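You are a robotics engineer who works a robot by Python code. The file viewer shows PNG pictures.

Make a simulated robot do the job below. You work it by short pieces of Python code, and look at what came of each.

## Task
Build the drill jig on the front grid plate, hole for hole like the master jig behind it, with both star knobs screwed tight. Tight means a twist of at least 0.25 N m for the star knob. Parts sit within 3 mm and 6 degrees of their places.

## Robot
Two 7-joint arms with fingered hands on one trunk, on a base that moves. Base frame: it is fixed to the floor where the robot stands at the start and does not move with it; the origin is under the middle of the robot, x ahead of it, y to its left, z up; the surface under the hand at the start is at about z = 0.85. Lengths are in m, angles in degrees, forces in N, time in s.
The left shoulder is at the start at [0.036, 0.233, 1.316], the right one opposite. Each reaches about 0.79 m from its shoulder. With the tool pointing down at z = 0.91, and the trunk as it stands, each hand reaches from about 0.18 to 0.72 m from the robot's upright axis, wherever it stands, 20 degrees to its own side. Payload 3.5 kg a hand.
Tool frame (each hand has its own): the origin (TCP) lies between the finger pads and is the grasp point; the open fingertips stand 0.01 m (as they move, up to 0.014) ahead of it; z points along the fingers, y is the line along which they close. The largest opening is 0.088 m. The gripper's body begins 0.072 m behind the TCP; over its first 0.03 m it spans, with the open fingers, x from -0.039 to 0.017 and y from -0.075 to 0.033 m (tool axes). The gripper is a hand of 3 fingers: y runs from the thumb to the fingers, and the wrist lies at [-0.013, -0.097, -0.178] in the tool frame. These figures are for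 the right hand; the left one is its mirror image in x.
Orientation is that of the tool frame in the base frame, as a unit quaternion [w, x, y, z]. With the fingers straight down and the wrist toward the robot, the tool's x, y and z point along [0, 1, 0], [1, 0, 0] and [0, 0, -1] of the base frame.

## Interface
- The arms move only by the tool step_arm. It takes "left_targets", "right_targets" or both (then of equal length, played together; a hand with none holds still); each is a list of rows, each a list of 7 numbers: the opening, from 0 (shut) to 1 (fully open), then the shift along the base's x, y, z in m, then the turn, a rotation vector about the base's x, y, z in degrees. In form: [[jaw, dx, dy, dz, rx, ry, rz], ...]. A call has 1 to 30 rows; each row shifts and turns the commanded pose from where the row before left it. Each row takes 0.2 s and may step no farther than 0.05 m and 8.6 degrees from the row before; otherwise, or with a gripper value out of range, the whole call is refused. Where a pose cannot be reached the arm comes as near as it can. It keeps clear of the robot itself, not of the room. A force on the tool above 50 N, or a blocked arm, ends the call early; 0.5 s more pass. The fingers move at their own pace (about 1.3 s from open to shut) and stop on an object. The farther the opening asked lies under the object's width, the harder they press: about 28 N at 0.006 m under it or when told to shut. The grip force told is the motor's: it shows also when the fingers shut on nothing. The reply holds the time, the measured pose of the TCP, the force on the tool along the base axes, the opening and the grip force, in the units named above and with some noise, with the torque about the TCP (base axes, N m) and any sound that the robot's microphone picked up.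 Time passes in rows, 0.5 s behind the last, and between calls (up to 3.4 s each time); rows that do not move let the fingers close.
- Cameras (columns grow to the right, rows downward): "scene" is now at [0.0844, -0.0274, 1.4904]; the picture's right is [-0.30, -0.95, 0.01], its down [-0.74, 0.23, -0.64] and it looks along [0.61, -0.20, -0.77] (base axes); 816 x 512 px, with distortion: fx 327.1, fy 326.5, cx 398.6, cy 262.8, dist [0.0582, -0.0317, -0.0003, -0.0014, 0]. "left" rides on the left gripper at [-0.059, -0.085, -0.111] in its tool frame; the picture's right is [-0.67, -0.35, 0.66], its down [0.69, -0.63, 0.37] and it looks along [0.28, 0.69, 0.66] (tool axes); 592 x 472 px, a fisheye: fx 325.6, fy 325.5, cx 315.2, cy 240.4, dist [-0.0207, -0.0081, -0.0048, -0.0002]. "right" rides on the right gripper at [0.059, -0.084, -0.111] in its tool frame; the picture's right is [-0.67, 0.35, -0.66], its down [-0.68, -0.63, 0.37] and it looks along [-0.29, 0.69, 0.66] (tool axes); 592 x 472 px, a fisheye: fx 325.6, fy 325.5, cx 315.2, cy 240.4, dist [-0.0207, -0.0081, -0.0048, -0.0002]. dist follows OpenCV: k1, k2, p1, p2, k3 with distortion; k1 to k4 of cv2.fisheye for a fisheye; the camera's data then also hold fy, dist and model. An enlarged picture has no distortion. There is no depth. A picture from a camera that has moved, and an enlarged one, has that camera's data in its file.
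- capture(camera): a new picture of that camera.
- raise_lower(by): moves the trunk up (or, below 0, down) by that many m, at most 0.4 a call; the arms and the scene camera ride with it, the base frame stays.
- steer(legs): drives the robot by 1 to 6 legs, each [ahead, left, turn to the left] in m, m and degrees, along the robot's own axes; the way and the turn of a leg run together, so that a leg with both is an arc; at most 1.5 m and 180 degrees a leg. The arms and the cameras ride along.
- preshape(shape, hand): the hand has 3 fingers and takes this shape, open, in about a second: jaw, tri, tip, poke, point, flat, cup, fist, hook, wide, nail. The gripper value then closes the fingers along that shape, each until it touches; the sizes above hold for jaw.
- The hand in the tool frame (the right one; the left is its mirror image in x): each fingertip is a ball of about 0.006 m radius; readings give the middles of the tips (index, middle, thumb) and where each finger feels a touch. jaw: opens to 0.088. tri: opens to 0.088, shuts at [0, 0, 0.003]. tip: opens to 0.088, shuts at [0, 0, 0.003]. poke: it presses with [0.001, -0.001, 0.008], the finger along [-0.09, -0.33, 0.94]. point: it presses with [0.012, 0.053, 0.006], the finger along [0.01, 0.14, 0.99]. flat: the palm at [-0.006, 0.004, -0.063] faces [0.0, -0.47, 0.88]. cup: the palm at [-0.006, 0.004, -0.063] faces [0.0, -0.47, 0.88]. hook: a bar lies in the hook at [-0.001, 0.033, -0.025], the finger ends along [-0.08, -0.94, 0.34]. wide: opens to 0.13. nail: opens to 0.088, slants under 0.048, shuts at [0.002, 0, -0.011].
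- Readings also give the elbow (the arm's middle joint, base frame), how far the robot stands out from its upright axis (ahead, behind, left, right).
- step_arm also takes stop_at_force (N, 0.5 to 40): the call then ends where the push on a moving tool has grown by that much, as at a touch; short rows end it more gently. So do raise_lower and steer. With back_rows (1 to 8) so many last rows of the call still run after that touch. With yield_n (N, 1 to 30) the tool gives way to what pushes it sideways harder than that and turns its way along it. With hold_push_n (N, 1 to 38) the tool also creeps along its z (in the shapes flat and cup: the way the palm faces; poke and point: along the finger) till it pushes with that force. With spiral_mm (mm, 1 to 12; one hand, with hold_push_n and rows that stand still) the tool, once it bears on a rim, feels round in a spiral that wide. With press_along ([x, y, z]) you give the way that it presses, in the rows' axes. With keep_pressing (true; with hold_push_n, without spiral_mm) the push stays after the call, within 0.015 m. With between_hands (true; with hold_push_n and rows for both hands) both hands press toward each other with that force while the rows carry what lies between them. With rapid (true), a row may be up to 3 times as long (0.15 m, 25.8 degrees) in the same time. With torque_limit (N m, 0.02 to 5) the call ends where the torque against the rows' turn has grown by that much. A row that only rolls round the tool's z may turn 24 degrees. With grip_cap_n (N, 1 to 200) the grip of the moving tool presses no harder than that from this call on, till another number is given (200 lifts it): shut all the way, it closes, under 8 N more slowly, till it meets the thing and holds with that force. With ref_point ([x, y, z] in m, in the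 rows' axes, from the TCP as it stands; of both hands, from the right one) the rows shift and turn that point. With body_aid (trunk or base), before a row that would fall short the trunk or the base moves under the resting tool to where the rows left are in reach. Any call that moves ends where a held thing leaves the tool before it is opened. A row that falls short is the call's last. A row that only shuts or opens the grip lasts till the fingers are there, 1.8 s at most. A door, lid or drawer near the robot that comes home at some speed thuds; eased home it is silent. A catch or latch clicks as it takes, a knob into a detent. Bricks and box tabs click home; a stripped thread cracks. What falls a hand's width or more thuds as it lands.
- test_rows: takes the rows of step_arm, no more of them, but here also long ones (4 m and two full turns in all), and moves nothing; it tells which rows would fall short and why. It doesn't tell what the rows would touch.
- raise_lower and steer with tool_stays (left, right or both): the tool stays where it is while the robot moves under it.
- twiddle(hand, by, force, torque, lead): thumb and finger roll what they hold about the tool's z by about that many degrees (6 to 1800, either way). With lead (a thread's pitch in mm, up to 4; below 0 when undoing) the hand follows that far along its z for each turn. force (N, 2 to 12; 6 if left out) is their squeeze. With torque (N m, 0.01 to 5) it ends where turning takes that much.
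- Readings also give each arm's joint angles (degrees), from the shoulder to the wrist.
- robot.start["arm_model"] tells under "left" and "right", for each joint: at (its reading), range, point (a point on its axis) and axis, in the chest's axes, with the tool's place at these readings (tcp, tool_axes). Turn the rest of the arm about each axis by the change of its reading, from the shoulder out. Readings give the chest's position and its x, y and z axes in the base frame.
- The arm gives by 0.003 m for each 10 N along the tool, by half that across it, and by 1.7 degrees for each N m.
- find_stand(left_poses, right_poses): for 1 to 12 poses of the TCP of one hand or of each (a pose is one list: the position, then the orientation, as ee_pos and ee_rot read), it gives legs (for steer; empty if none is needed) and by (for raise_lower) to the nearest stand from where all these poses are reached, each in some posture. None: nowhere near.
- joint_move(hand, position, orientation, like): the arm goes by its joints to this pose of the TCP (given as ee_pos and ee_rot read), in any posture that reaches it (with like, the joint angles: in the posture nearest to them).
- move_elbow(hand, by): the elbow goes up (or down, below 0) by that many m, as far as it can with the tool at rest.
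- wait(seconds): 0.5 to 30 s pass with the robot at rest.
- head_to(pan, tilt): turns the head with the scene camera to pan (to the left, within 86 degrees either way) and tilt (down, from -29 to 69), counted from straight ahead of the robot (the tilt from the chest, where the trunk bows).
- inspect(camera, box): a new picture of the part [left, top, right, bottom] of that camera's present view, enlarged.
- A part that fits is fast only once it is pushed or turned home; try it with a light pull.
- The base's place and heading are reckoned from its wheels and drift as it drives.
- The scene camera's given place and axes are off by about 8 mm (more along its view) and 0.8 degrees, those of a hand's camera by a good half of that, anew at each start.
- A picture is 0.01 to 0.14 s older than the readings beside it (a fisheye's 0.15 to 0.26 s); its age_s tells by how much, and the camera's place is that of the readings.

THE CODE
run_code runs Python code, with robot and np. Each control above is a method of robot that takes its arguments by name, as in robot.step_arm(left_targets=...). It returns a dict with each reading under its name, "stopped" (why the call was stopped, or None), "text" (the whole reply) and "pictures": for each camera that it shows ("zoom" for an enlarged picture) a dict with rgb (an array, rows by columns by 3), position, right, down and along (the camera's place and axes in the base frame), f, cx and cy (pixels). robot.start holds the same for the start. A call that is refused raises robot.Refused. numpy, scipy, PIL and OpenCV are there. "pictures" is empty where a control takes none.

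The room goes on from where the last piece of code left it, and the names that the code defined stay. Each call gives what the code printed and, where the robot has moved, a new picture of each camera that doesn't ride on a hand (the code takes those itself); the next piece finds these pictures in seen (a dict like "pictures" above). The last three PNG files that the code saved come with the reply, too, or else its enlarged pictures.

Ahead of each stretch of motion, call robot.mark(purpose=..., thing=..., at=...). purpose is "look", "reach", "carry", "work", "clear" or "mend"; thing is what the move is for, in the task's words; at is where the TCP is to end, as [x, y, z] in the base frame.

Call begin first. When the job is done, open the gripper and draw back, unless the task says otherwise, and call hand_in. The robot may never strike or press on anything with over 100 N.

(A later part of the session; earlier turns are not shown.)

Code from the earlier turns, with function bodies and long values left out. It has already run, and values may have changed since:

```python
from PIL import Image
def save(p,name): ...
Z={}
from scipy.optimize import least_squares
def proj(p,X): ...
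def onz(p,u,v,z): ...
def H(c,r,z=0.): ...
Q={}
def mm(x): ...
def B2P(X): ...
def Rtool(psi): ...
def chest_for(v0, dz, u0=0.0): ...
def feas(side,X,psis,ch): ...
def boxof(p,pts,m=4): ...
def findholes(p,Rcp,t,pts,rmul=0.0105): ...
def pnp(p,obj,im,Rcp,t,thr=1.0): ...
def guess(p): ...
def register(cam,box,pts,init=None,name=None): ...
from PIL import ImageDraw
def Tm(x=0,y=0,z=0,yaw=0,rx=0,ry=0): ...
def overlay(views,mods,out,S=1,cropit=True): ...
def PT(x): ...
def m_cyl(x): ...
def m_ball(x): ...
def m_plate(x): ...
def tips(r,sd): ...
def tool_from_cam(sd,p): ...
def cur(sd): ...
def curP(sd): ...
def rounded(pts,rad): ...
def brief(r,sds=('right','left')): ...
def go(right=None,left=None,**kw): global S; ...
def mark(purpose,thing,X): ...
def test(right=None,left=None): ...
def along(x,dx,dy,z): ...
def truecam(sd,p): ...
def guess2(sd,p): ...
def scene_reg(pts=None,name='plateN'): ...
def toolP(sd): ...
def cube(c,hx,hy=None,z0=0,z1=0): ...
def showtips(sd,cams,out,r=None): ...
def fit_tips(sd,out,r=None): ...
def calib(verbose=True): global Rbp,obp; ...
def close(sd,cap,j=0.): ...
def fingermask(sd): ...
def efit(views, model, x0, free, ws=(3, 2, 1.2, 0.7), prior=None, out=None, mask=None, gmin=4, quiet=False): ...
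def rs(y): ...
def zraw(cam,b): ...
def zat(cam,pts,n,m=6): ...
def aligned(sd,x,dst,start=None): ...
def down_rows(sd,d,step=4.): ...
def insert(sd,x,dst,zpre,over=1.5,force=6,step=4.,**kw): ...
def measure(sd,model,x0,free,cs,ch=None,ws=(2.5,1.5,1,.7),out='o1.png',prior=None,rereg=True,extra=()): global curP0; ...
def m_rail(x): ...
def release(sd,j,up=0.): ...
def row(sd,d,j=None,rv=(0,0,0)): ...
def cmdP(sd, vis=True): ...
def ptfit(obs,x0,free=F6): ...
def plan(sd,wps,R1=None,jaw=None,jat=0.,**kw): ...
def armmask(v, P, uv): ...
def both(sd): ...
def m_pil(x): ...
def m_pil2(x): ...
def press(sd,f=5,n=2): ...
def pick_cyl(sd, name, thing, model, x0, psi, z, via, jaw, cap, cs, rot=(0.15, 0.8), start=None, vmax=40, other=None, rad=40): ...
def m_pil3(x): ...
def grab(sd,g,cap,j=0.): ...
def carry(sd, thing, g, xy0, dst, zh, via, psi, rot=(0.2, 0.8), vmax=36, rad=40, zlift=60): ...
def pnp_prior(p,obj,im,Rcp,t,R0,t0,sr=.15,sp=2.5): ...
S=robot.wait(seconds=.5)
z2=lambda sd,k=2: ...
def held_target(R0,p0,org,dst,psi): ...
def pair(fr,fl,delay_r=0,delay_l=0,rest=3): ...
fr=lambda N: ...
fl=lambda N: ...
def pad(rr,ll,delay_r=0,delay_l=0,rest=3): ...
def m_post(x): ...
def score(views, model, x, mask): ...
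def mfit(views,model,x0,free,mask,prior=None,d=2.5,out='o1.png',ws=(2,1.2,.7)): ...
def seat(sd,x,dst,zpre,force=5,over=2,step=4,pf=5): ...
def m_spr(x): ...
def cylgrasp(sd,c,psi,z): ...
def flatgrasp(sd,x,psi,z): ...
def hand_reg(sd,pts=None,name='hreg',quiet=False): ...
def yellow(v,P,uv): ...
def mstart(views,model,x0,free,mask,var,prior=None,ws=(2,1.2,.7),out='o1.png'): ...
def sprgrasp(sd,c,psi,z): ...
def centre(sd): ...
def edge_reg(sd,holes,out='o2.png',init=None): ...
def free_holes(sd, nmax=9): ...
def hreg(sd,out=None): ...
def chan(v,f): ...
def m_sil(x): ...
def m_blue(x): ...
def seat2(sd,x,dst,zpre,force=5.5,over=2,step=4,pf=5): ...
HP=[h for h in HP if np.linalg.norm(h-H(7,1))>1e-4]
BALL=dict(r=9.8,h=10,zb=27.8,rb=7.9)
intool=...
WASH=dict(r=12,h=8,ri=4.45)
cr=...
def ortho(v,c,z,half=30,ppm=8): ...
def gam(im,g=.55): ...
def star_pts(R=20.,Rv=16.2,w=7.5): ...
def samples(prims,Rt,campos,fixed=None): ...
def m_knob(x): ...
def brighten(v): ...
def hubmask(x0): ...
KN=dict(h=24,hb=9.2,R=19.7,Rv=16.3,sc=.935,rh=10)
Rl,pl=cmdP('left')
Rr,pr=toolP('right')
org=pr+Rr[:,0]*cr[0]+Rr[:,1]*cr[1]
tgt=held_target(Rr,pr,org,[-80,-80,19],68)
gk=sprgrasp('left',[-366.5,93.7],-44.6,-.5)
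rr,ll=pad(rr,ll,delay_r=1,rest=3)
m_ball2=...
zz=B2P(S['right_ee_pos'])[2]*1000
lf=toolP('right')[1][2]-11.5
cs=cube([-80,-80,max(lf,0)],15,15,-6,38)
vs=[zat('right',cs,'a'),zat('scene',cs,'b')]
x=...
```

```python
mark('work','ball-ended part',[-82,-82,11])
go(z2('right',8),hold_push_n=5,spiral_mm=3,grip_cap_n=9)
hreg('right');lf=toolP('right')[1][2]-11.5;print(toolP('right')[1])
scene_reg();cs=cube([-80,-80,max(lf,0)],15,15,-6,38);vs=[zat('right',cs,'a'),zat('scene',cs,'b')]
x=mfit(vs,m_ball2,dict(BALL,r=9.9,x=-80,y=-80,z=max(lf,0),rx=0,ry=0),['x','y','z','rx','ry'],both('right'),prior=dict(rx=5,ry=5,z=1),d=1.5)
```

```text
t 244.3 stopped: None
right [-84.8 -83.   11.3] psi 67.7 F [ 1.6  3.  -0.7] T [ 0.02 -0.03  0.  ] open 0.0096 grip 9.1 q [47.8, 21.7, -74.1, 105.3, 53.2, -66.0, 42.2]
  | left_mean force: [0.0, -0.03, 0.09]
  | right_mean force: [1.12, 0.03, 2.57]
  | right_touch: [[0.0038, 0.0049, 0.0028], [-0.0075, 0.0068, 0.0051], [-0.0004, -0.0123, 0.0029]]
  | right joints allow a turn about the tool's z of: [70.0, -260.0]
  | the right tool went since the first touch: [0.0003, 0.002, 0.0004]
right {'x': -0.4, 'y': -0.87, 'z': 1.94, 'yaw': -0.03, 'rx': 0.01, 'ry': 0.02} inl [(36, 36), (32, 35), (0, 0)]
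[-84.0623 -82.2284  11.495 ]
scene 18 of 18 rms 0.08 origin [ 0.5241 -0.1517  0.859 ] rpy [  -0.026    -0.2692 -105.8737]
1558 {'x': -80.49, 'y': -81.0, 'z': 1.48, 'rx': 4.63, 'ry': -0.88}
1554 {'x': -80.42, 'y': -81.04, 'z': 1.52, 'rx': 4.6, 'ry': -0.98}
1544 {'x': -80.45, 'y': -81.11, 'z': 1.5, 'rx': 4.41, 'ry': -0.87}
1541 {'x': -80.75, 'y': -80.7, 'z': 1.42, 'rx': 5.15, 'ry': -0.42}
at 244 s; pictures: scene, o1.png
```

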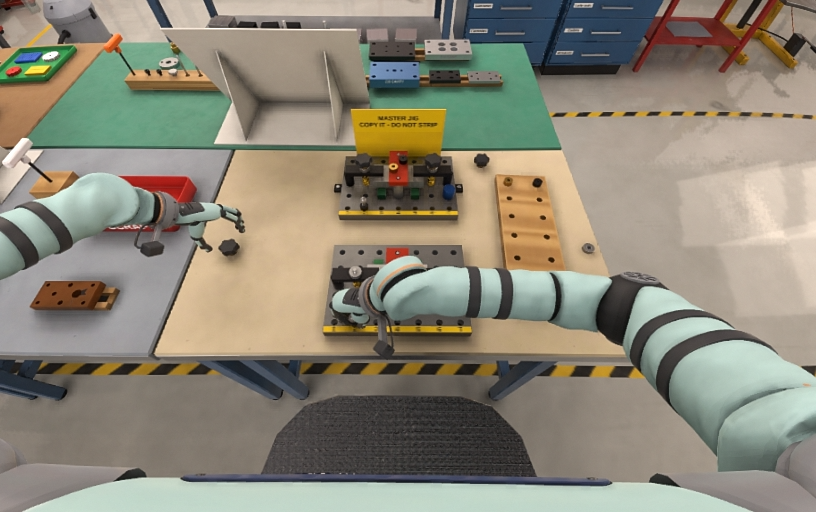

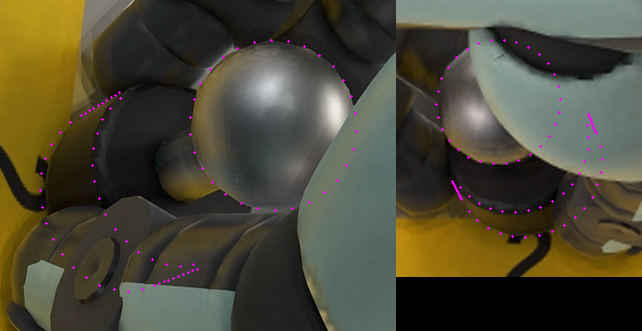

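```python
HP=[h for h in HP if np.linalg.norm(h-H(2,0))>1e-4]
mark('clear','ball-ended part',[-83,-82,80]);go([row('right',[.8,1.2,.5]),row('right',[0,0,0],.46)])
hreg('right');Rr,pr=cmdP('right');hreg('left');Rl,pl=toolP('left')
cs=cube([-366.5,93.7,-20],24,24,0,25);fl_=both('left')
kl=mstart([brighten(zat('left',cs,'a')),brighten(zat('scene',cs,'b'))],m_knob,dict(KN,x=-366.5,y=93.7,z=-20,yaw=15.4),['x','y','z','yaw'],lambda v,P,uv:fl_(v['raw'],P,uv)&hubmask(dict(x=-366.5,y=93.7,z=-20))(v,P,uv),dict(x=(-1,1)),prior=dict(z=1),out='o2.png')
gk=np.array([kl['x'],kl['y'],kl['z']+19.5])-Rtool(kl['yaw']-60)[:,0]*1.0+Rtool(kl['yaw']-60)[:,1]*1.0
ll=plan('left',[gk+[0,0,16],gk],kl['yaw']-60,start=(Rl,pl),rad=8,vmax=7)
gw=sprgrasp('right',[420.3,102.6],45,-9)
rr=plan('right',[pr+[0,0,80],[150,-40,105],gw+[0,0,70],gw+[0,0,20]],45,start=(Rr,pr),rad=35,rot=(.15,.9),vmax=44,jaw=.5,jat=.3)
rr,ll=pad(rr,ll,delay_l=8,rest=3)
if test(rr,ll):
    mark('reach','washer and star knob',gw);go(rr,ll)
    scene_reg();hreg('right');hreg('left');print(toolP('right')[1],toolP('left')[1],gk)
    cs=cube([-80,-80,0],15,15,-2,38)
    x=efit([zat('scene',cs,'b')],m_ball2,dict(BALL,r=9.9,x=-80,y=-80,z=0,rx=0,ry=0),['x','y','rx','ry'],out='o1.png')
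    cs=cube([420.3,102.6,-20],15,15,0,9)
    wr=efit([zat('scene',cs,'d')],m_cyl,dict(WASH,x=420.3,y=102.6,z=-20),['x','y'],mask=both('right'))
    wr=efit([zat('right',cs,'c')],m_cyl,dict(WASH,x=420.3,y=102.6,z=-20),['x','y'],out='o3.png',mask=both('right'),ws=(4,2.5,1.5,1,.7));intool('right',wr)
```

```text
t 245.9 stopped: None
right [-85.4 -82.1  13.8] psi 67.6 F [ 0.3  0.1 -0.6] T [-0.01  0.04 -0.03] open 0.0394 grip 0.1 q [47.9, 21.9, -74.0, 105.2, 53.5, -65.6, 41.9]
  | right joints allow a turn about the tool's z of: [70.0, -260.0]
right {'x': 0.06, 'y': 0.15, 'z': 0.59, 'yaw': -0.0, 'rx': 0.0, 'ry': 0.01} inl [(31, 32), (0, 0)]
left {'x': 0.26, 'y': 1.91, 'z': 0.15, 'yaw': 0.16, 'rx': -0.15, 'ry': -0.1} inl [(36, 36), (36, 36), (36, 36), (36, 36), (36, 36), (36, 36), (36, 36)]
3567 {'x': -366.57, 'y': 94.39, 'z': -20.36, 'yaw': 15.03}
3567 {'x': -366.57, 'y': 94.39, 'z': -20.36, 'yaw': 15.03}
rows 24
t 251.5 stopped: None
right [417.4 100.1  11.1] psi 45.0 F [ 0.5 -0.7  0.5] T [ 0.   -0.01 -0.03] open 0.0428 grip 0.1 q [35.5, 64.7, -48.0, 67.3, 124.3, -52.4, -44.2]
left [-364.7   94.8    1.5] psi -44.8 F [ 0.2 -0.  -0.4] T [-0.03  0.01 -0.02] open 0.0577 grip 0.0 q [38.0, 66.5, -57.0, 75.5, 119.5, -42.3, -38.2]
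  | left_mean force: [-0.28, 0.13, -0.12]
  | right_mean force: [0.05, -0.1, -0.11]
  | left joints allow a turn about the tool's z of: [60.0, -10.0]
  | right joints allow a turn about the tool's z of: [20.0, -40.0]
scene 23 of 24 rms 0.06 origin [ 0.5241 -0.1516  0.859 ] rpy [  -0.0331   -0.2692 -105.8723]
right {'x': -2.36, 'y': 0.3, 'z': 1.05, 'yaw': -0.0, 'rx': -0.04, 'ry': -0.04} inl [(36, 36), (36, 36), (35, 35), (36, 36)]
left {'x': 0.78, 'y': -0.04, 'z': 1.31, 'yaw': 0.05, 'rx': -0.18, 'ry': -0.06} inl [(36, 36), (36, 36), (36, 36), (36, 36), (36, 36)]
[419.536  100.736    9.4382] [-365.1114   94.1213    0.1471] [-365.1606   94.3912   -0.8581]
{'x': -80.47, 'y': -80.5, 'rx': 0.12, 'ry': 0.06} inl [(53, 82)]
{'x': 419.72, 'y': 102.11} inl [(89, 99)]
{'x': 420.09, 'y': 102.1} inl [(96, 101)]
right part in tool [-1.5135  0.5841 29.4301]
at 252 s; pictures: scene, o2.png, o1.png, o3.png
```

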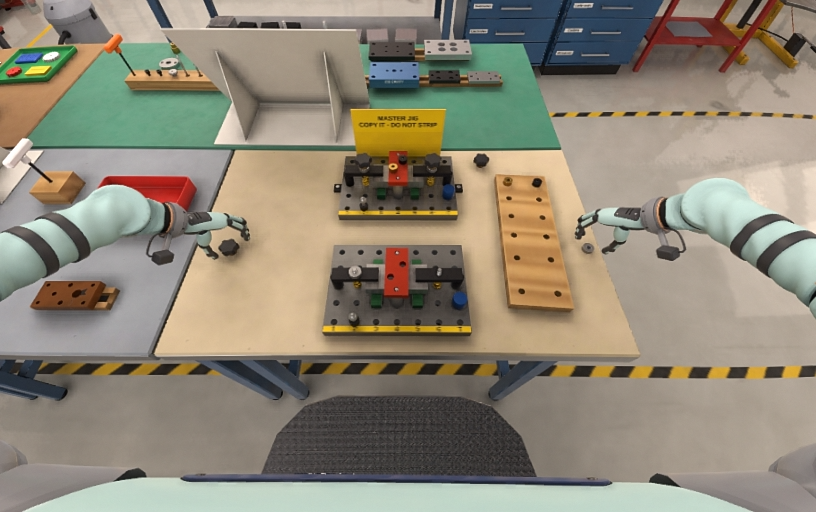

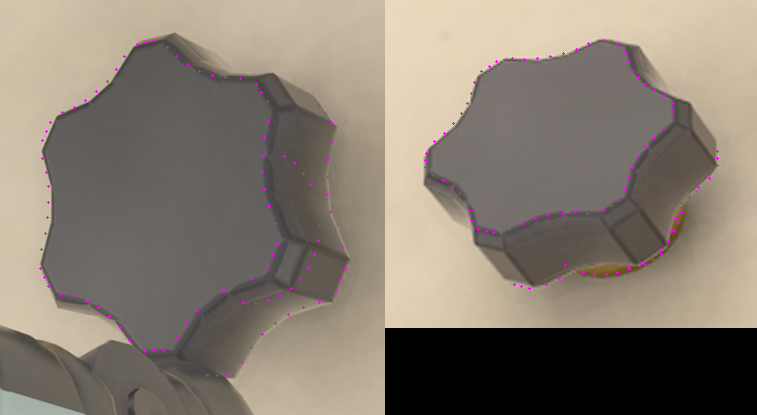

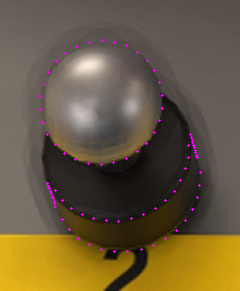

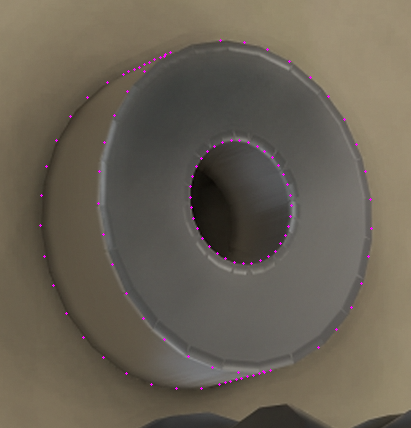

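```python
cs=cube([-366.5,94,-20],21,21,0,25)
for c_,n in(('left','a'),('scene','b')):
    zat(c_,cs,n,m=0);Image.fromarray(gam(Z[n]['rgb'],.6)).save(n+'.png')
print(mm(Q['a']['position']),Z['a']['f'])
```

```text
[-378.3    3.3  106.6] 1402.2
at 252 s; pictures: a.png, b.png
```

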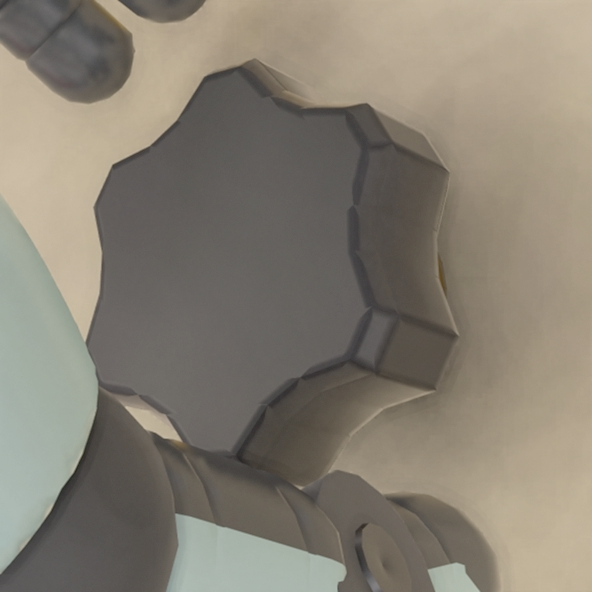

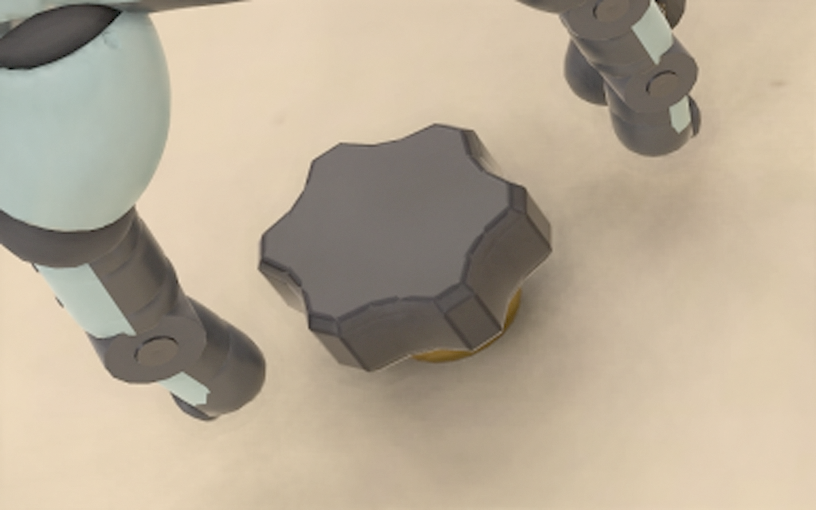

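```python
# (view, lobe k, side +1 ccw / -1 cw, level) ; lobe k at yaw+60k
ob=[('b',5,-1,'t',(436,297)),('b',5,1,'t',(463,283)),('b',5,-1,'b',(473,350)),('b',5,1,'b',(503,332)),('b',0,-1,'t',(511,207)),('b',0,1,'t',(512,183)),('b',0,-1,'b',(551,250)),
('b',1,-1,'t',(463,127)),('b',1,1,'t',(436,125)),('b',2,-1,'t',(341,143)),('b',2,1,'t',(313,162)),('b',3,-1,'t',(263,235)),('b',3,1,'t',(262,260)),('b',4,-1,'t',(311,315)),('b',4,1,'t',(336,318)),('b',4,1,'b',(368,372)),('b',4,-1,'b',(341,367)),
('a',4,1,'t',(371,308)),('a',4,-1,'t',(350,360)),('a',4,1,'b',(458,335)),('a',4,-1,'b',(436,389)),('a',5,1,'t',(347,110)),('a',5,-1,'t',(366,148)),('a',5,-1,'b',(449,171)),('a',0,-1,'t',(245,66)),('a',0,1,'t',(206,77)),('a',1,-1,'t',(113,167)),('a',1,1,'t',(96,207)),('a',2,-1,'t',(88,345)),('a',2,1,'t',(100,383))]
def rs(y):
    r=[]
    for n,k,sg,lv,uv in ob:
        R_,w_,z_=(y[3:6] if lv=='t' else y[6:9]);a=np.radians(y[2]+60*k+sg*w_);r.append(proj(Q[n],np.array([y[0]+R_*np.cos(a),y[1]+R_*np.sin(a),z_])/1000)[0]-uv)
    return np.concatenate(r)
so=least_squares(rs,[-366.5,94,15,19,7,4,20,7,-10]);print(so.x,np.round(so.fun,0))
y=so.x
for n,uv,z in[('a',(103,262),y[5]),('a',(150,148),y[5]),('a',(349,230),y[5]),('a',(437,232),y[8]),('b',(375,146),y[5]),('b',(385,297),y[5]),('b',(440,362),-20)]:
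    X=mm(onz(Q[n],*uv,z/1000));print(n,uv,np.hypot(X[0]-y[0],X[1]-y[1]),np.degrees(np.arctan2(X[1]-y[1],X[0]-y[0])))
```

```text
[-366.8527   94.0029   15.087    18.4949    7.1654    3.1887   20.0094    7.19     -8.7211] [-0.  4. -0.  0.  0.  1. -1. -1.  0.  1. -1.  1.  2.  1. -0.  4.  0. -1. -1.  1.  0. -1.  0. -0.  1. -1. -1. -0.  1.  3.  1.  1. -2. -2.  0. -1. -0. -3. -1.
  2. -0. -0. -2.  1.  1. -1. -1.  1. -4.  1.  0.  0.  0. -1. -1. -1. -2.  1.  0.  2.]
a (103, 262) 15.401600726684656 101.411547171145
a (150, 148) 15.54963284341298 53.484221286051735
a (349, 230) 14.883733244379425 -75.39608243685068
a (437, 232) 16.9769741181073 -67.66096211402923
b (375, 146) 15.354128053094955 112.38498127651485
b (385, 297) 14.325188165063398 -76.05299908295945
b (440, 362) 10.537427414832946 -85.35839108553841
at 252 s; pictures: none, as the robot has not moved
```

```python
KN=dict(h=23.4,hb=10.3,R=20,Rv=16.2,sc=.925,rh=10.4);kl=dict(KN,x=-366.85,y=94.0,z=-20.2,yaw=15.1)
Rr,pr=toolP('right');gw=sprgrasp('right',[wr['x'],wr['y']],45,-8.8)
go(plan('right',[gw+[0,0,9],gw],start=(Rr,pr),rad=5,vmax=5)+z2('right',2))
hreg('right');R,p=toolP('right');cs=cube([420.3,102.6,-20],15,15,0,9)
wr=efit([zat('right',cs,'c')],m_cyl,wr,['x','y'],out='o3.png',mask=both('right'),ws=(4,2.5,1.5,1,.7));d=intool('right',wr)
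```

```text
t 253.2 stopped: None
right [417.8 104.2  -8. ] psi 45.0 F [ 1.1 -0.9  0.1] T [ 0.01  0.01 -0.05] open 0.0428 grip 0.1 q [35.2, 61.9, -47.6, 63.6, 124.2, -52.4, -46.8]
  | left_mean force: [-0.24, -0.37, 0.24]
  | right_mean force: [-0.27, -0.07, -0.37]
  | right joints allow a turn about the tool's z of: [20.0, -40.0]
right {'x': -1.1, 'y': 0.5, 'z': -0.06, 'yaw': -0.01, 'rx': 0.04, 'ry': -0.03} inl [(36, 36), (35, 35), (36, 36)]
{'x': 420.3, 'y': 102.14} inl [(91, 102)]
right part in tool [-0.7472 -1.7284 12.328 ]
at 253 s; pictures: scene, o3.png
```

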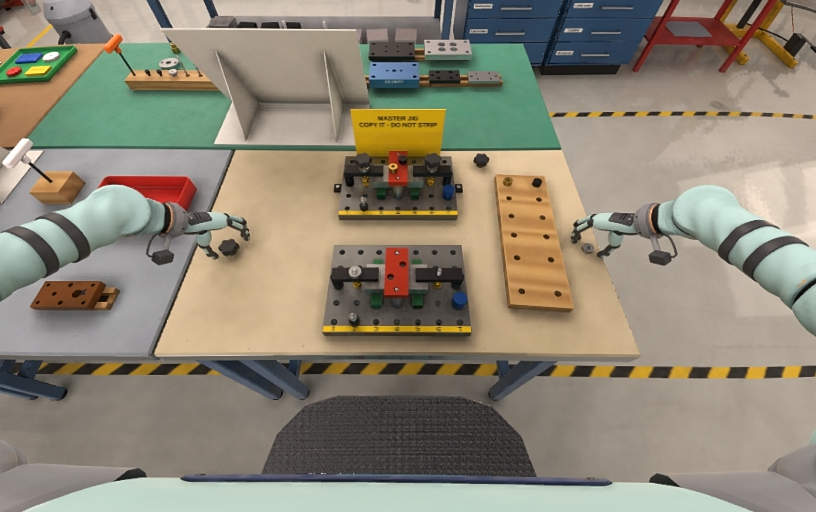

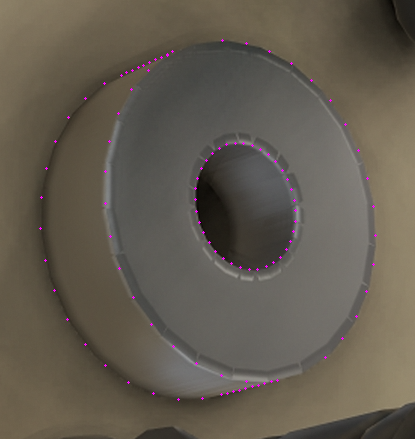

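```python
import inspect as _ins
for c in ['scene','left','right']:
    p=robot.capture(camera=c)['pictures'][c];save(p,c+'.png')
print(toolP('right'),toolP('left'),curP('right')[1],curP('left')[1])
```

```text
(array([[-0.7063, -0.7079, -0.0037],
       [-0.7079,  0.7063, -0.0044],
       [ 0.0057, -0.0005, -1.    ]]), array([418.5923, 102.8825,  -7.6688])) (array([[-0.7096,  0.7046,  0.0022],
       [ 0.7046,  0.7096, -0.003 ],
       [-0.0037, -0.0006, -1.    ]]), array([-365.1114,   94.1213,    0.1471])) [417.5838 103.4563  -7.6759] [-364.2714   93.6655    1.1956]
at 253 s; pictures: scene.png, left.png, right.png
```

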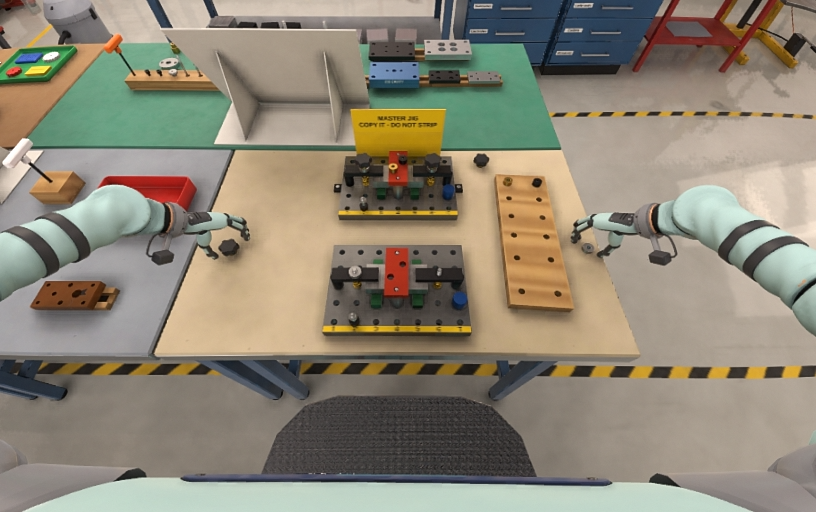

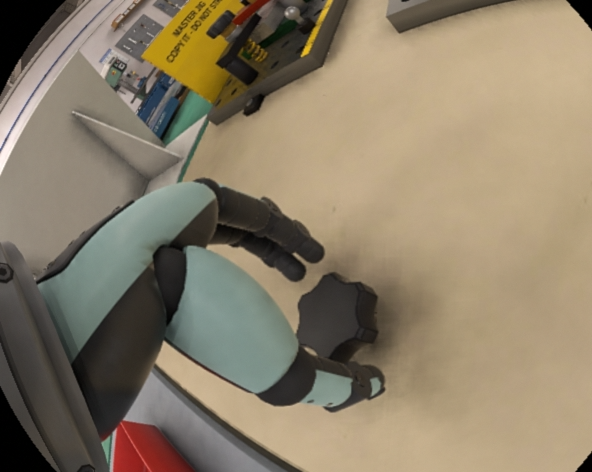

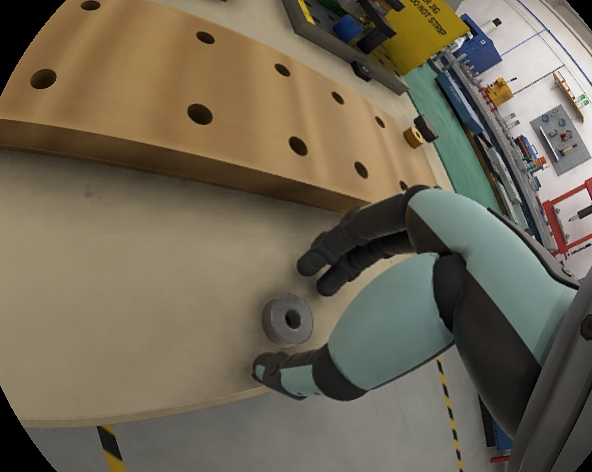

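```python
mark('reach','washer and star knob',[418.6,102.9,-8.9])
rr=[row('right',[0.2,0,-1.2]),row('right',[0,0,0],0.0)]
ll=[row('left',[0,0,0]),row('left',[0,0,0],0.0)]
r=go(rr,ll,grip_cap_n=7)
for sd in('right','left'):
    print(r[sd+'_fingertips']);centre(sd)
    p=robot.capture(camera=sd)['pictures'][sd];save(p,sd+'.png')
```

```text
t 254.9 stopped: None
right [416.1 103.4  -8. ] psi 45.0 F [0.1 0.4 0.3] T [ 0.03 -0.    0.02] open 0.0145 grip 6.7 q [35.4, 61.6, -47.7, 63.3, 124.1, -52.4, -46.8]
left [-364.6   94.8    1.6] psi -44.8 F [0.1 0.1 0.2] T [0.01 0.   0.  ] open 0.0337 grip 4.9 q [38.1, 66.5, -57.0, 75.5, 119.5, -42.3, -38.2]
  | left_touch: [[-0.0034, 0.0175, 0.0031], [0.008, 0.0171, 0.0038], [-0.0016, -0.0213, 0.003]]
  | right_touch: [[0.0048, 0.01, 0.0034], [-0.0073, 0.0079, 0.0033], [0.0008, -0.0122, 0.0032]]
  | left joints allow a turn about the tool's z of: [60.0, -10.0]
  | right joints allow a turn about the tool's z of: [20.0, -40.0]
[[0.0047, 0.0139, 0.0031], [-0.0092, 0.0119, 0.0029], [-0.0004, -0.0164, 0.0025]]
centre by touch [ 0.4198 -0.6711] r 11.535135863406001
[[-0.0052, 0.0217, 0.0032], [0.0097, 0.0211, 0.0045], [-0.0012, -0.0256, 0.0032]]
centre by touch [ 1.633  -1.7083] r 19.856706984979525
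at 255 s; pictures: scene, right.png, left.png
```

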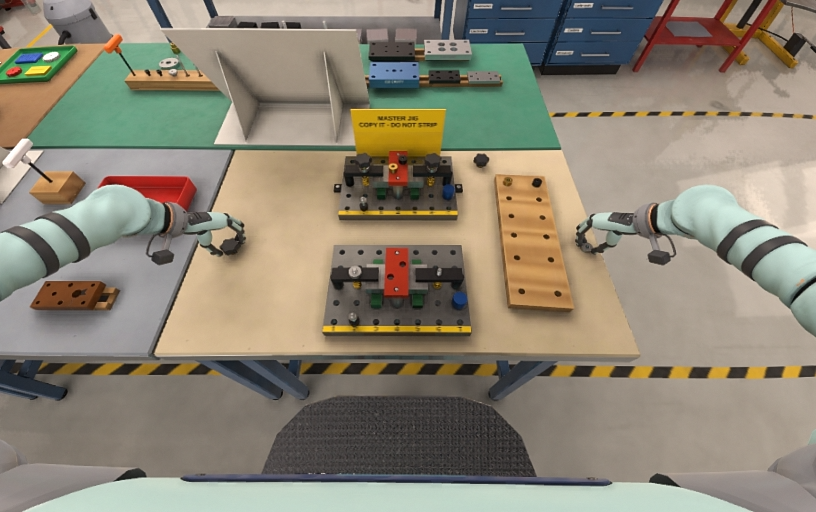

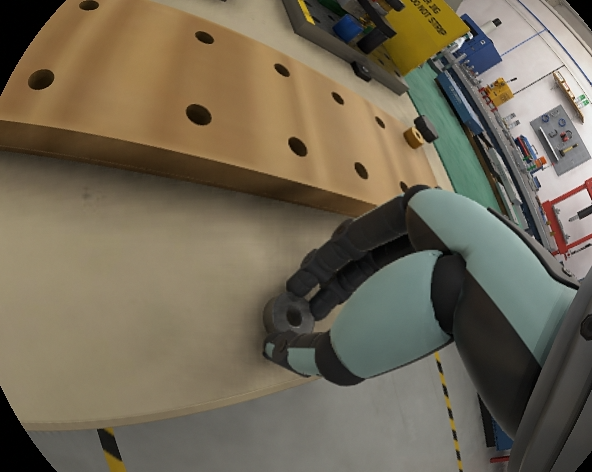

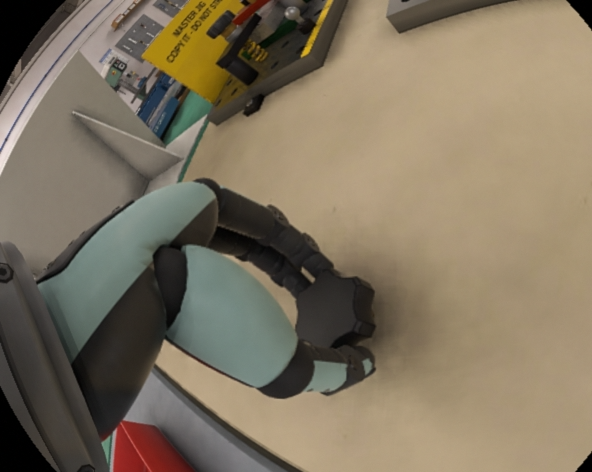

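```python
R0,p0=toolP('left')
for psi in(0,15,30,45,60):
    ll=plan('left',[p0+[0,0,60],[-200,40,100],[-80,0,86]],psi,start=(R0,p0),N=12)
    rows=ll+[row('left',[0,0,0],None,[0,0,-10])]*18
    t=robot.test_rows(left_targets=rows)['text'];print(psi,t[:400],'\n')
```

```text
0 every row is in reach
left fingertips at the last pose, as now bent (base frame): [[0.525, -0.061, 0.952], [0.521, -0.075, 0.951], [0.569, -0.079, 0.952]] 

15 every row is in reach
left fingertips at the last pose, as now bent (base frame): [[0.523, -0.067, 0.952], [0.523, -0.081, 0.951], [0.57, -0.072, 0.952]] 

30 every row is in reach
left fingertips at the last pose, as now bent (base frame): [[0.522, -0.072, 0.952], [0.526, -0.086, 0.951], [0.569, -0.066, 0.952]] 

45 every row is in reach
left fingertips at the last pose, as now bent (base frame): [[0.523, -0.078, 0.952], [0.53, -0.09, 0.951], [0.566, -0.06, 0.952]] 

60 left hand would fall short: row 11, 12, 13 (row 11: the arm would meet the robot's body; short by 0.009 m and 3.0 degrees; another posture of the arm reaches the last pose; with body_aid the robot looks for a place from which the rows are in reach)
left fingertips at the last pose, as now bent (base frame): [[0.525, -0.084, 0.952], [0.535, -0.094, 0.951], [0.563, -0.054, 0.952]]
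at 255 s; pictures: scene
```

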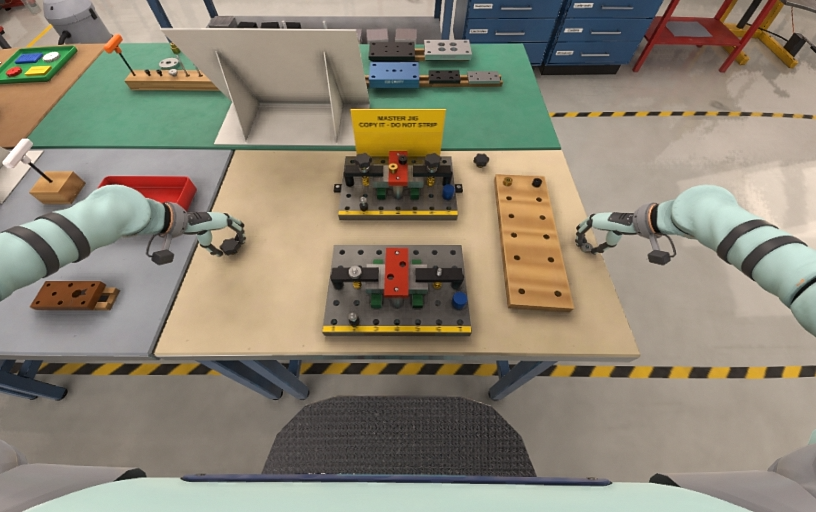

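```python
Rr,pr=toolP('right');Rl,pl=toolP('left')
tr=np.array([80,0,66+11.4])-Rtool(45)@np.array([.42,-.67,0])
tl=np.array([-80,0,66+20.4])-Rtool(-5)@np.array([1.6,-1.7,0])
rr=[row('right',[0,0,3]),row('right',[0,0,6])]+plan('right',[pr+[0,0,55],[300,60,100],[tr[0]+5,tr[1],100],tr],45,start=(Rr,pr+[0,0,9]),rad=35,vmax=40)
ll=[row('left',[0,0,3]),row('left',[0,0,6])]+plan('left',[pl+[0,0,55],[-260,60,108],[tl[0]-5,tl[1],108],tl],-5,start=(Rl,pl+[0,0,9]),rad=35,vmax=40,rot=(.1,.9))
rr,ll=pad(rr,ll)
if test(rr,ll):
    mark('carry','washer and star knob',tr);r=go(rr,ll)
    for sd in('right','left'):
        print(r[sd+'_fingertips']);centre(sd)
        p=robot.capture(camera=sd)['pictures'][sd];save(p,sd+'.png')
```

```text
rows 20
t 259.2 stopped: None
right [79.5  1.6 75.8] psi 44.9 F [ 0.4 -0.4 -0.7] T [ 0.01  0.   -0.03] open 0.0143 grip 6.7 q [48.6, 49.4, -64.2, 119.6, 59.5, -68.2, 55.5]
left [-76.3   3.2  84.9] psi -5.3 F [-0.3  0.2  0. ] T [ 0.02 -0.01  0.01] open 0.0319 grip 7.1 q [53.9, 43.3, -70.4, 123.8, 58.0, -104.7, 116.2]
  | left_mean force: [-0.02, -0.29, -0.44]
  | left_touch: [[-0.0037, 0.0182, 0.003], [0.0083, 0.0173, 0.0036], [-0.0004, -0.0213, 0.0032]]
  | right_mean force: [0.26, -0.12, -0.41]
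  | right_touch: [[0.0041, 0.0104, 0.0029], [-0.0072, 0.0074, 0.0034], [0.0004, -0.0122, 0.0032]]
  | left joints allow a turn about the tool's z of: [310.0, -30.0]
  | right joints allow a turn about the tool's z of: [70.0, -270.0]
[[0.0047, 0.0139, 0.0031], [-0.0106, 0.0127, 0.0033], [-0.0004, -0.0164, 0.0025]]
centre by touch [ 0.9973 -0.6949] r 11.52057984169667
[[-0.0052, 0.0217, 0.0032], [0.0097, 0.0207, 0.0033], [0.001, -0.0242, 0.0029]]
centre by touch [ 0.8708 -1.306 ] r 20.03436107641995
at 259 s; pictures: scene, right.png, left.png
```

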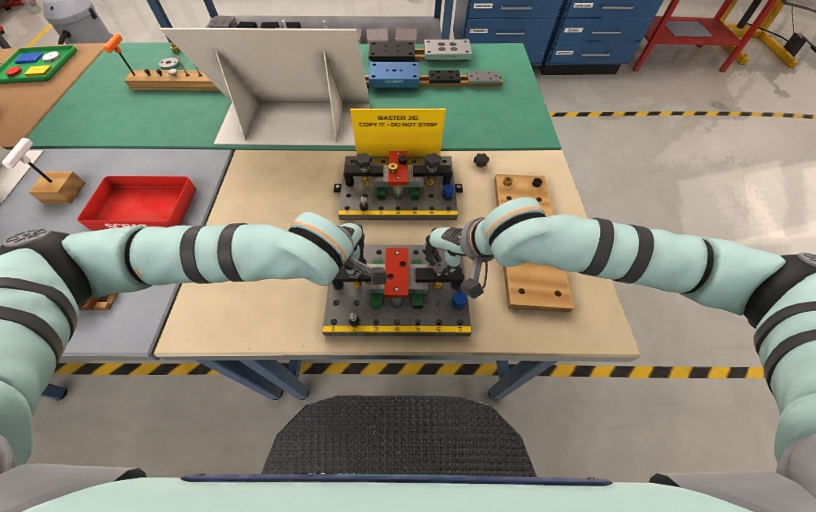

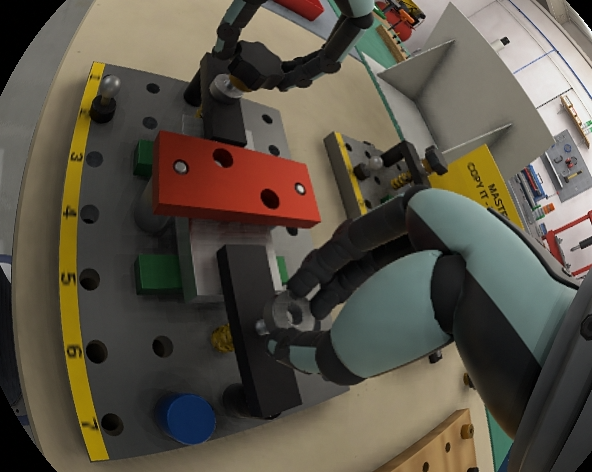

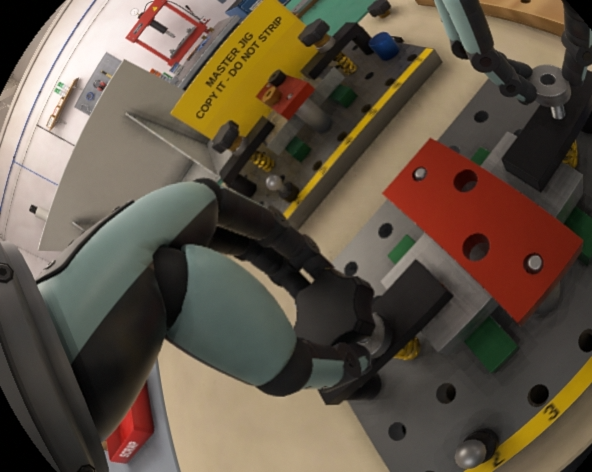

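```python
hreg('right');hreg('left')
Rr,pr=toolP('right');Rl,pl=toolP('left');print(pr,curP('right')[1],pl,curP('left')[1])
cw=pr+Rr@np.array([1.0,-.7,11.2]);ck=pl+Rl@np.array([.87,-1.3,20.4]);print(cw,ck)
a=zat('right',cube([80,0,47],16,16,0,30),'wa');b=zat('left',cube([80,0,47],16,16,0,30),'wb')
c=zat('right',cube([-80,0,50],23,23,0,42),'ka');d=zat('left',cube([-80,0,50],23,23,0,42),'kb')
def sheet(vs,name,h=520,g=1):
    ims=[Image.fromarray(gam(v['rgb'],g) if g!=1 else v['rgb']) for v in vs];ims=[i.resize((int(i.width*h/i.height),h)) for i in ims]
    o=Image.new('RGB',(sum(i.width for i in ims),h));x=0
    for i in ims:o.paste(i,(x,0));x+=i.width
    o.save(name)
sheet([a,b],'a.png',g=.7);sheet([c,d],'b.png',g=.6)
```

```text
right {'x': -0.7, 'y': 0.58, 'z': 0.93, 'yaw': 0.08, 'rx': -0.12, 'ry': -0.05} inl [(34, 36), (35, 36), (36, 36), (36, 36), (36, 36), (36, 36), (17, 21), (36, 36), (18, 21)]
left {'x': -1.21, 'y': 1.32, 'z': 0.32, 'yaw': 0.08, 'rx': -0.16, 'ry': -0.18} inl [(36, 36), (36, 36), (36, 36), (36, 36), (34, 36), (36, 36), (10, 13), (36, 36), (36, 36)]
[79.1095  1.4925 75.3501] [78.3817  1.8153 76.0668] [-75.0144   1.6905  84.8888] [-75.9856   2.6476  84.8373]
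[78.8714  0.3358 64.1458] [-76.103    0.4849  64.4935]
at 259 s; pictures: a.png, b.png
```

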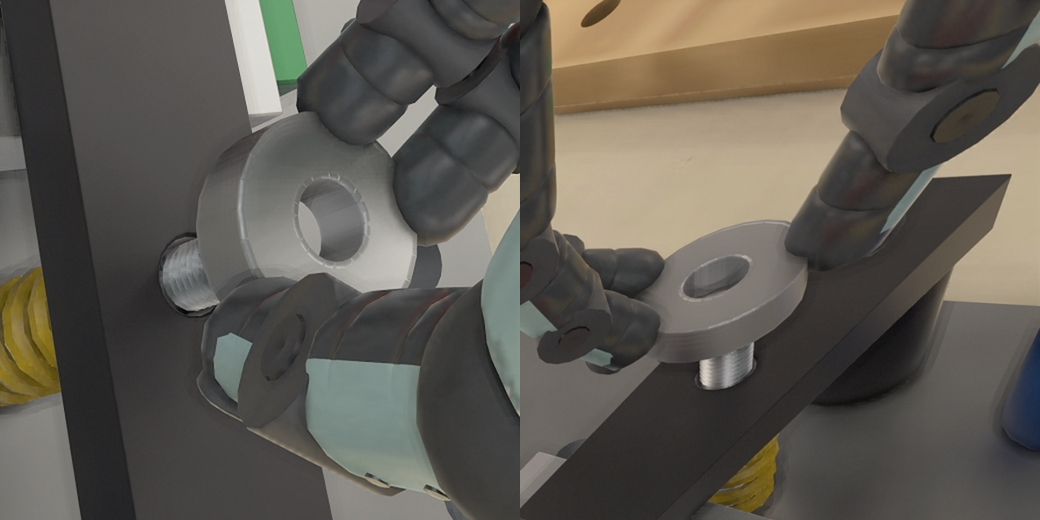

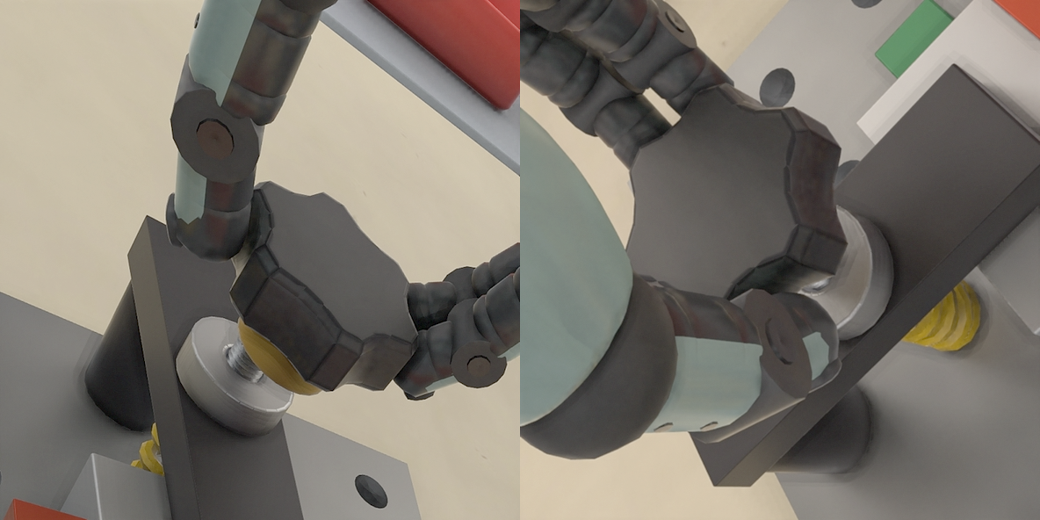

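```python
fr,fl=fingermask('right'),fingermask('left')
bm=lambda v,P,uv:fr(v,P,uv)&fl(v,P,uv)
xw=efit([a,b],m_cyl,dict(WASH,x=cw[0],y=cw[1],z=cw[2],rx=0,ry=0),['x','y','z','rx','ry'],ws=(2,1.2,.7),mask=bm,prior=dict(rx=2,ry=2),out='o1.png')
for v in(a,b): efit([v],m_cyl,xw,['x','y'],ws=(1,.6),mask=bm)
# stud: side lines only
m_stud=lambda x:([('side',0,0,0,x['h'],x['r'])],PT(x))
xs=efit([a,b],m_stud,dict(x=80,y=0,z=48,h=6,r=4),['x','y','r'],ws=(1.5,.8,.5),out='o2.png')
cb,db=brighten(c),brighten(d)
x0=dict(KN,x=ck[0],y=ck[1],z=ck[2],yaw=15.1+39.6,rx=0,ry=0)
hm=hubmask(x0);km=lambda v,P,uv:bm(v,P,uv)&hm(v,P,uv)
xk=mstart([cb,db],m_knob,x0,['x','y','z','yaw','rx','ry'],km,dict(yaw=(-8,0,8),z=(-1,1)),prior=dict(rx=2,ry=2),out='o3.png')
```

```text
{'x': 79.29, 'y': 1.66, 'z': 63.94, 'rx': 0.74, 'ry': -0.5} inl [(65, 71), (63, 68)]
{'x': 79.29, 'y': 1.64} inl [(65, 70)]
{'x': 79.31, 'y': 1.68} inl [(62, 67)]
{'x': 80.02, 'y': -0.01, 'r': 3.99} inl [(12, 15), (18, 19)]
3316 {'x': -75.7, 'y': 3.47, 'z': 65.44, 'yaw': 55.24, 'rx': 1.28, 'ry': 1.7}
3245 {'x': -75.79, 'y': 3.38, 'z': 65.43, 'yaw': 55.84, 'rx': 1.15, 'ry': 1.8}
3167 {'x': -76.12, 'y': 3.31, 'z': 65.3, 'yaw': 56.37, 'rx': 0.86, 'ry': 2.04}
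2388 {'x': -75.2, 'y': 3.63, 'z': 65.43, 'yaw': 44.56, 'rx': 5.01, 'ry': -0.82}
at 259 s; pictures: o1.png, o2.png, o3.png
```

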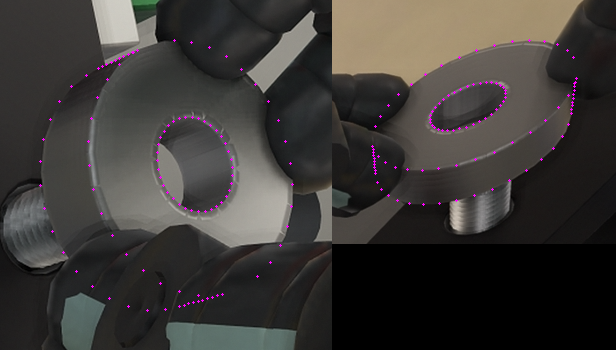

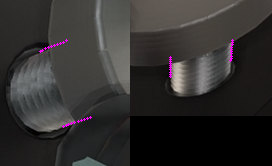

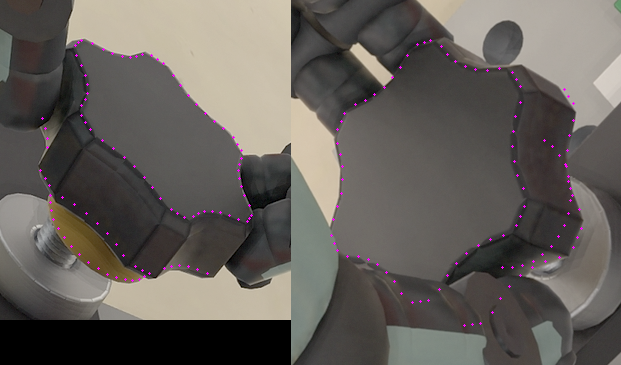

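```python
print(c['rgb'].shape,d['rgb'].shape,c['f'],d['f'])
def big(v,name,box,S=3,g=.5,step=25):
    im=Image.fromarray(gam(v['rgb'],g)).crop(box).resize(((box[2]-box[0])*S,(box[3]-box[1])*S),Image.BICUBIC);dr=ImageDraw.Draw(im)
    for x in range(-(-box[0]//step)*step,box[2],step): dr.line([((x+.5-box[0])*S,0),((x+.5-box[0])*S,8)],fill=(0,255,0));dr.text(((x-box[0])*S,9),str(x),fill=(0,255,0))
    for y in range(-(-box[1]//step)*step,box[3],step): dr.line([(0,(y+.5-box[1])*S),(8,(y+.5-box[1])*S)],fill=(0,255,0));dr.text((10,(y-box[1])*S),str(y),fill=(0,255,0))
    im.save(name)
for v in(c,d):
    uv=proj(v,np.array(cube([-76,3,55],21,21,0,34))/1000);print(uv.min(0),uv.max(0))
big(c,'a.png',(150,150,430,430));big(d,'b.png',(80,50,370,340))
```

```text
(592, 592, 3) (592, 592, 3) 1046.7 965.1
[174.7053 138.858 ] [510.13   559.3365]
[68.0493 29.396 ] [515.6862 470.3216]
at 259 s; pictures: a.png, b.png
```

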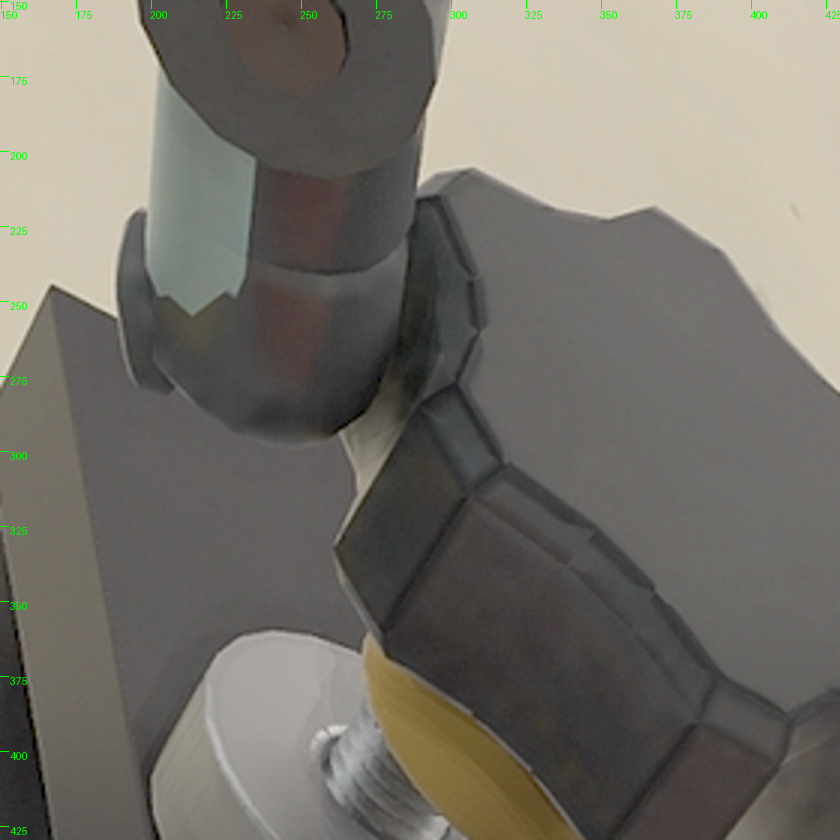

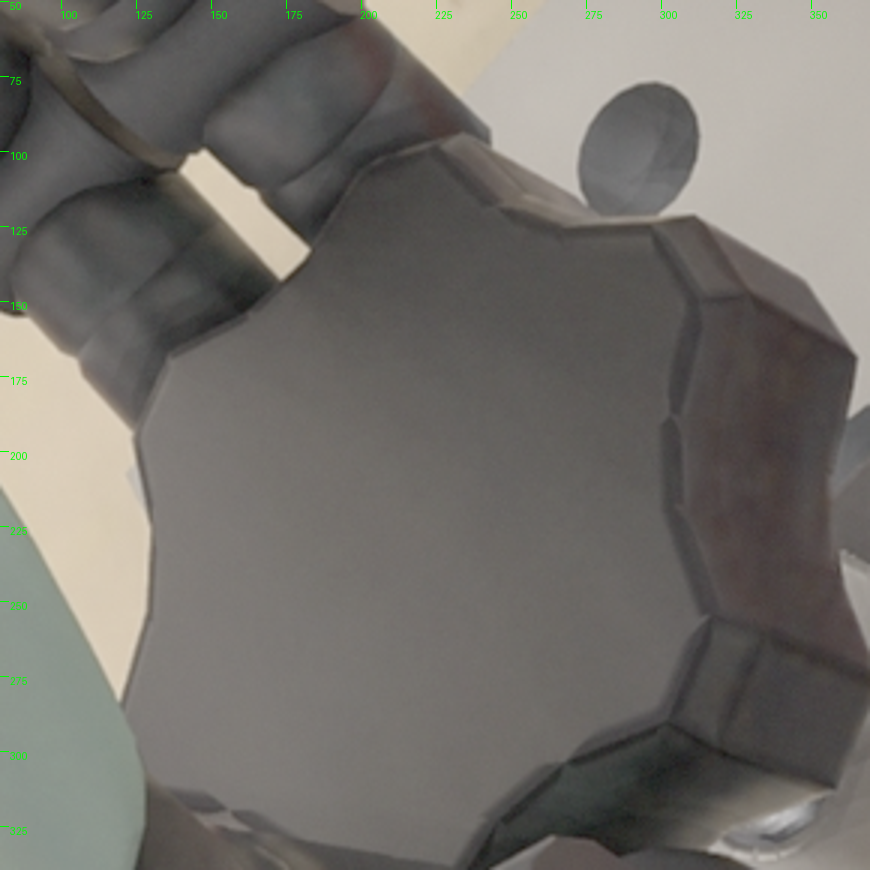

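```python
pk={'ka':{'top':[(460,383),(504,461),(720,675),(790,718),(655,207),(724,252),(472,168)],'st':[(420,405),(470,492),(697,722),(783,762)],'sb':[(335,547),(383,645)]},
    'kb':{'top':[(360,172),(435,147),(652,228),(697,300),(712,617),(668,722),(168,357),(136,437)],'st':[(693,216),(748,296),(764,635),(722,745)],'sb':[(805,280),(856,358),(833,787),(870,678)]}}
off={'ka':(150,150),'kb':(80,50)}
def kverts(x,lev):
    r,z={'top':(x['Rt'],x['h']),'st':(x['R'],x['h1']),'sb':(x['R'],x['hb'])}[lev]
    an=np.radians(np.array([60*i+s*x['da'] for i in range(6) for s in(-1,1)]));R,t=PT(x)
    return np.c_[r*np.cos(an),r*np.sin(an),np.full(12,z)]/1000@R.T+t
x=dict(xk,Rt=18.5,h1=22,hb=11,da=7.5)
fr_=['x','y','z','yaw','rx','ry','Rt','R','h1','hb','da']
for it in range(3):
    ob=[]
    for n in pk:
        for lev,L in pk[n].items():
            uv=proj(Q[n],kverts(x,lev))
            for p in L:
                q=(np.array(p))/3+off[n]-.5;ob.append((n,lev,np.linalg.norm(uv-q,axis=1).argmin(),q))
    def rs(y):
        xx=dict(x);xx.update(zip(fr_,y));return np.concatenate([proj(Q[n],kverts(xx,lev))[i]-q for n,lev,i,q in ob])
    so=least_squares(rs,[x[k] for k in fr_],loss='soft_l1',f_scale=1.5);x.update(zip(fr_,map(float,so.x)))
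print({k:round(x[k],2) for k in fr_},np.round(so.fun,1));xk2=x
```

```text
{'x': -76.28, 'y': 3.53, 'z': 65.17, 'yaw': 56.07, 'rx': 0.92, 'ry': 2.13, 'Rt': 18.43, 'R': 19.86, 'h1': 21.42, 'hb': 11.56, 'da': 7.34} [-0.5  0.4  0.4  0.9 -0.3  0.2  0.6 -0.7 -0.  -0.2  0.1 -0.   0.1  0.  -0.4  0.9 -0.3  0.4  1.  -0.8 -1.6 -0.   0.3  0.4  0.4 -4.9  0.3 -0.4  0.3  0.5 -0.5
 -0.4  0.3 -0.1 -0.1 -0.4  0.  -0.5  1.  -1.1 -1.   0.5  0.3  0.4 -0.7 -0.3 -0.1 -0.2 -1.6  0.6 -0.5  0.2 -0.1 -0.6  0.7  0.6  2.9  1.3]
at 259 s; pictures: none, as the robot has not moved
```

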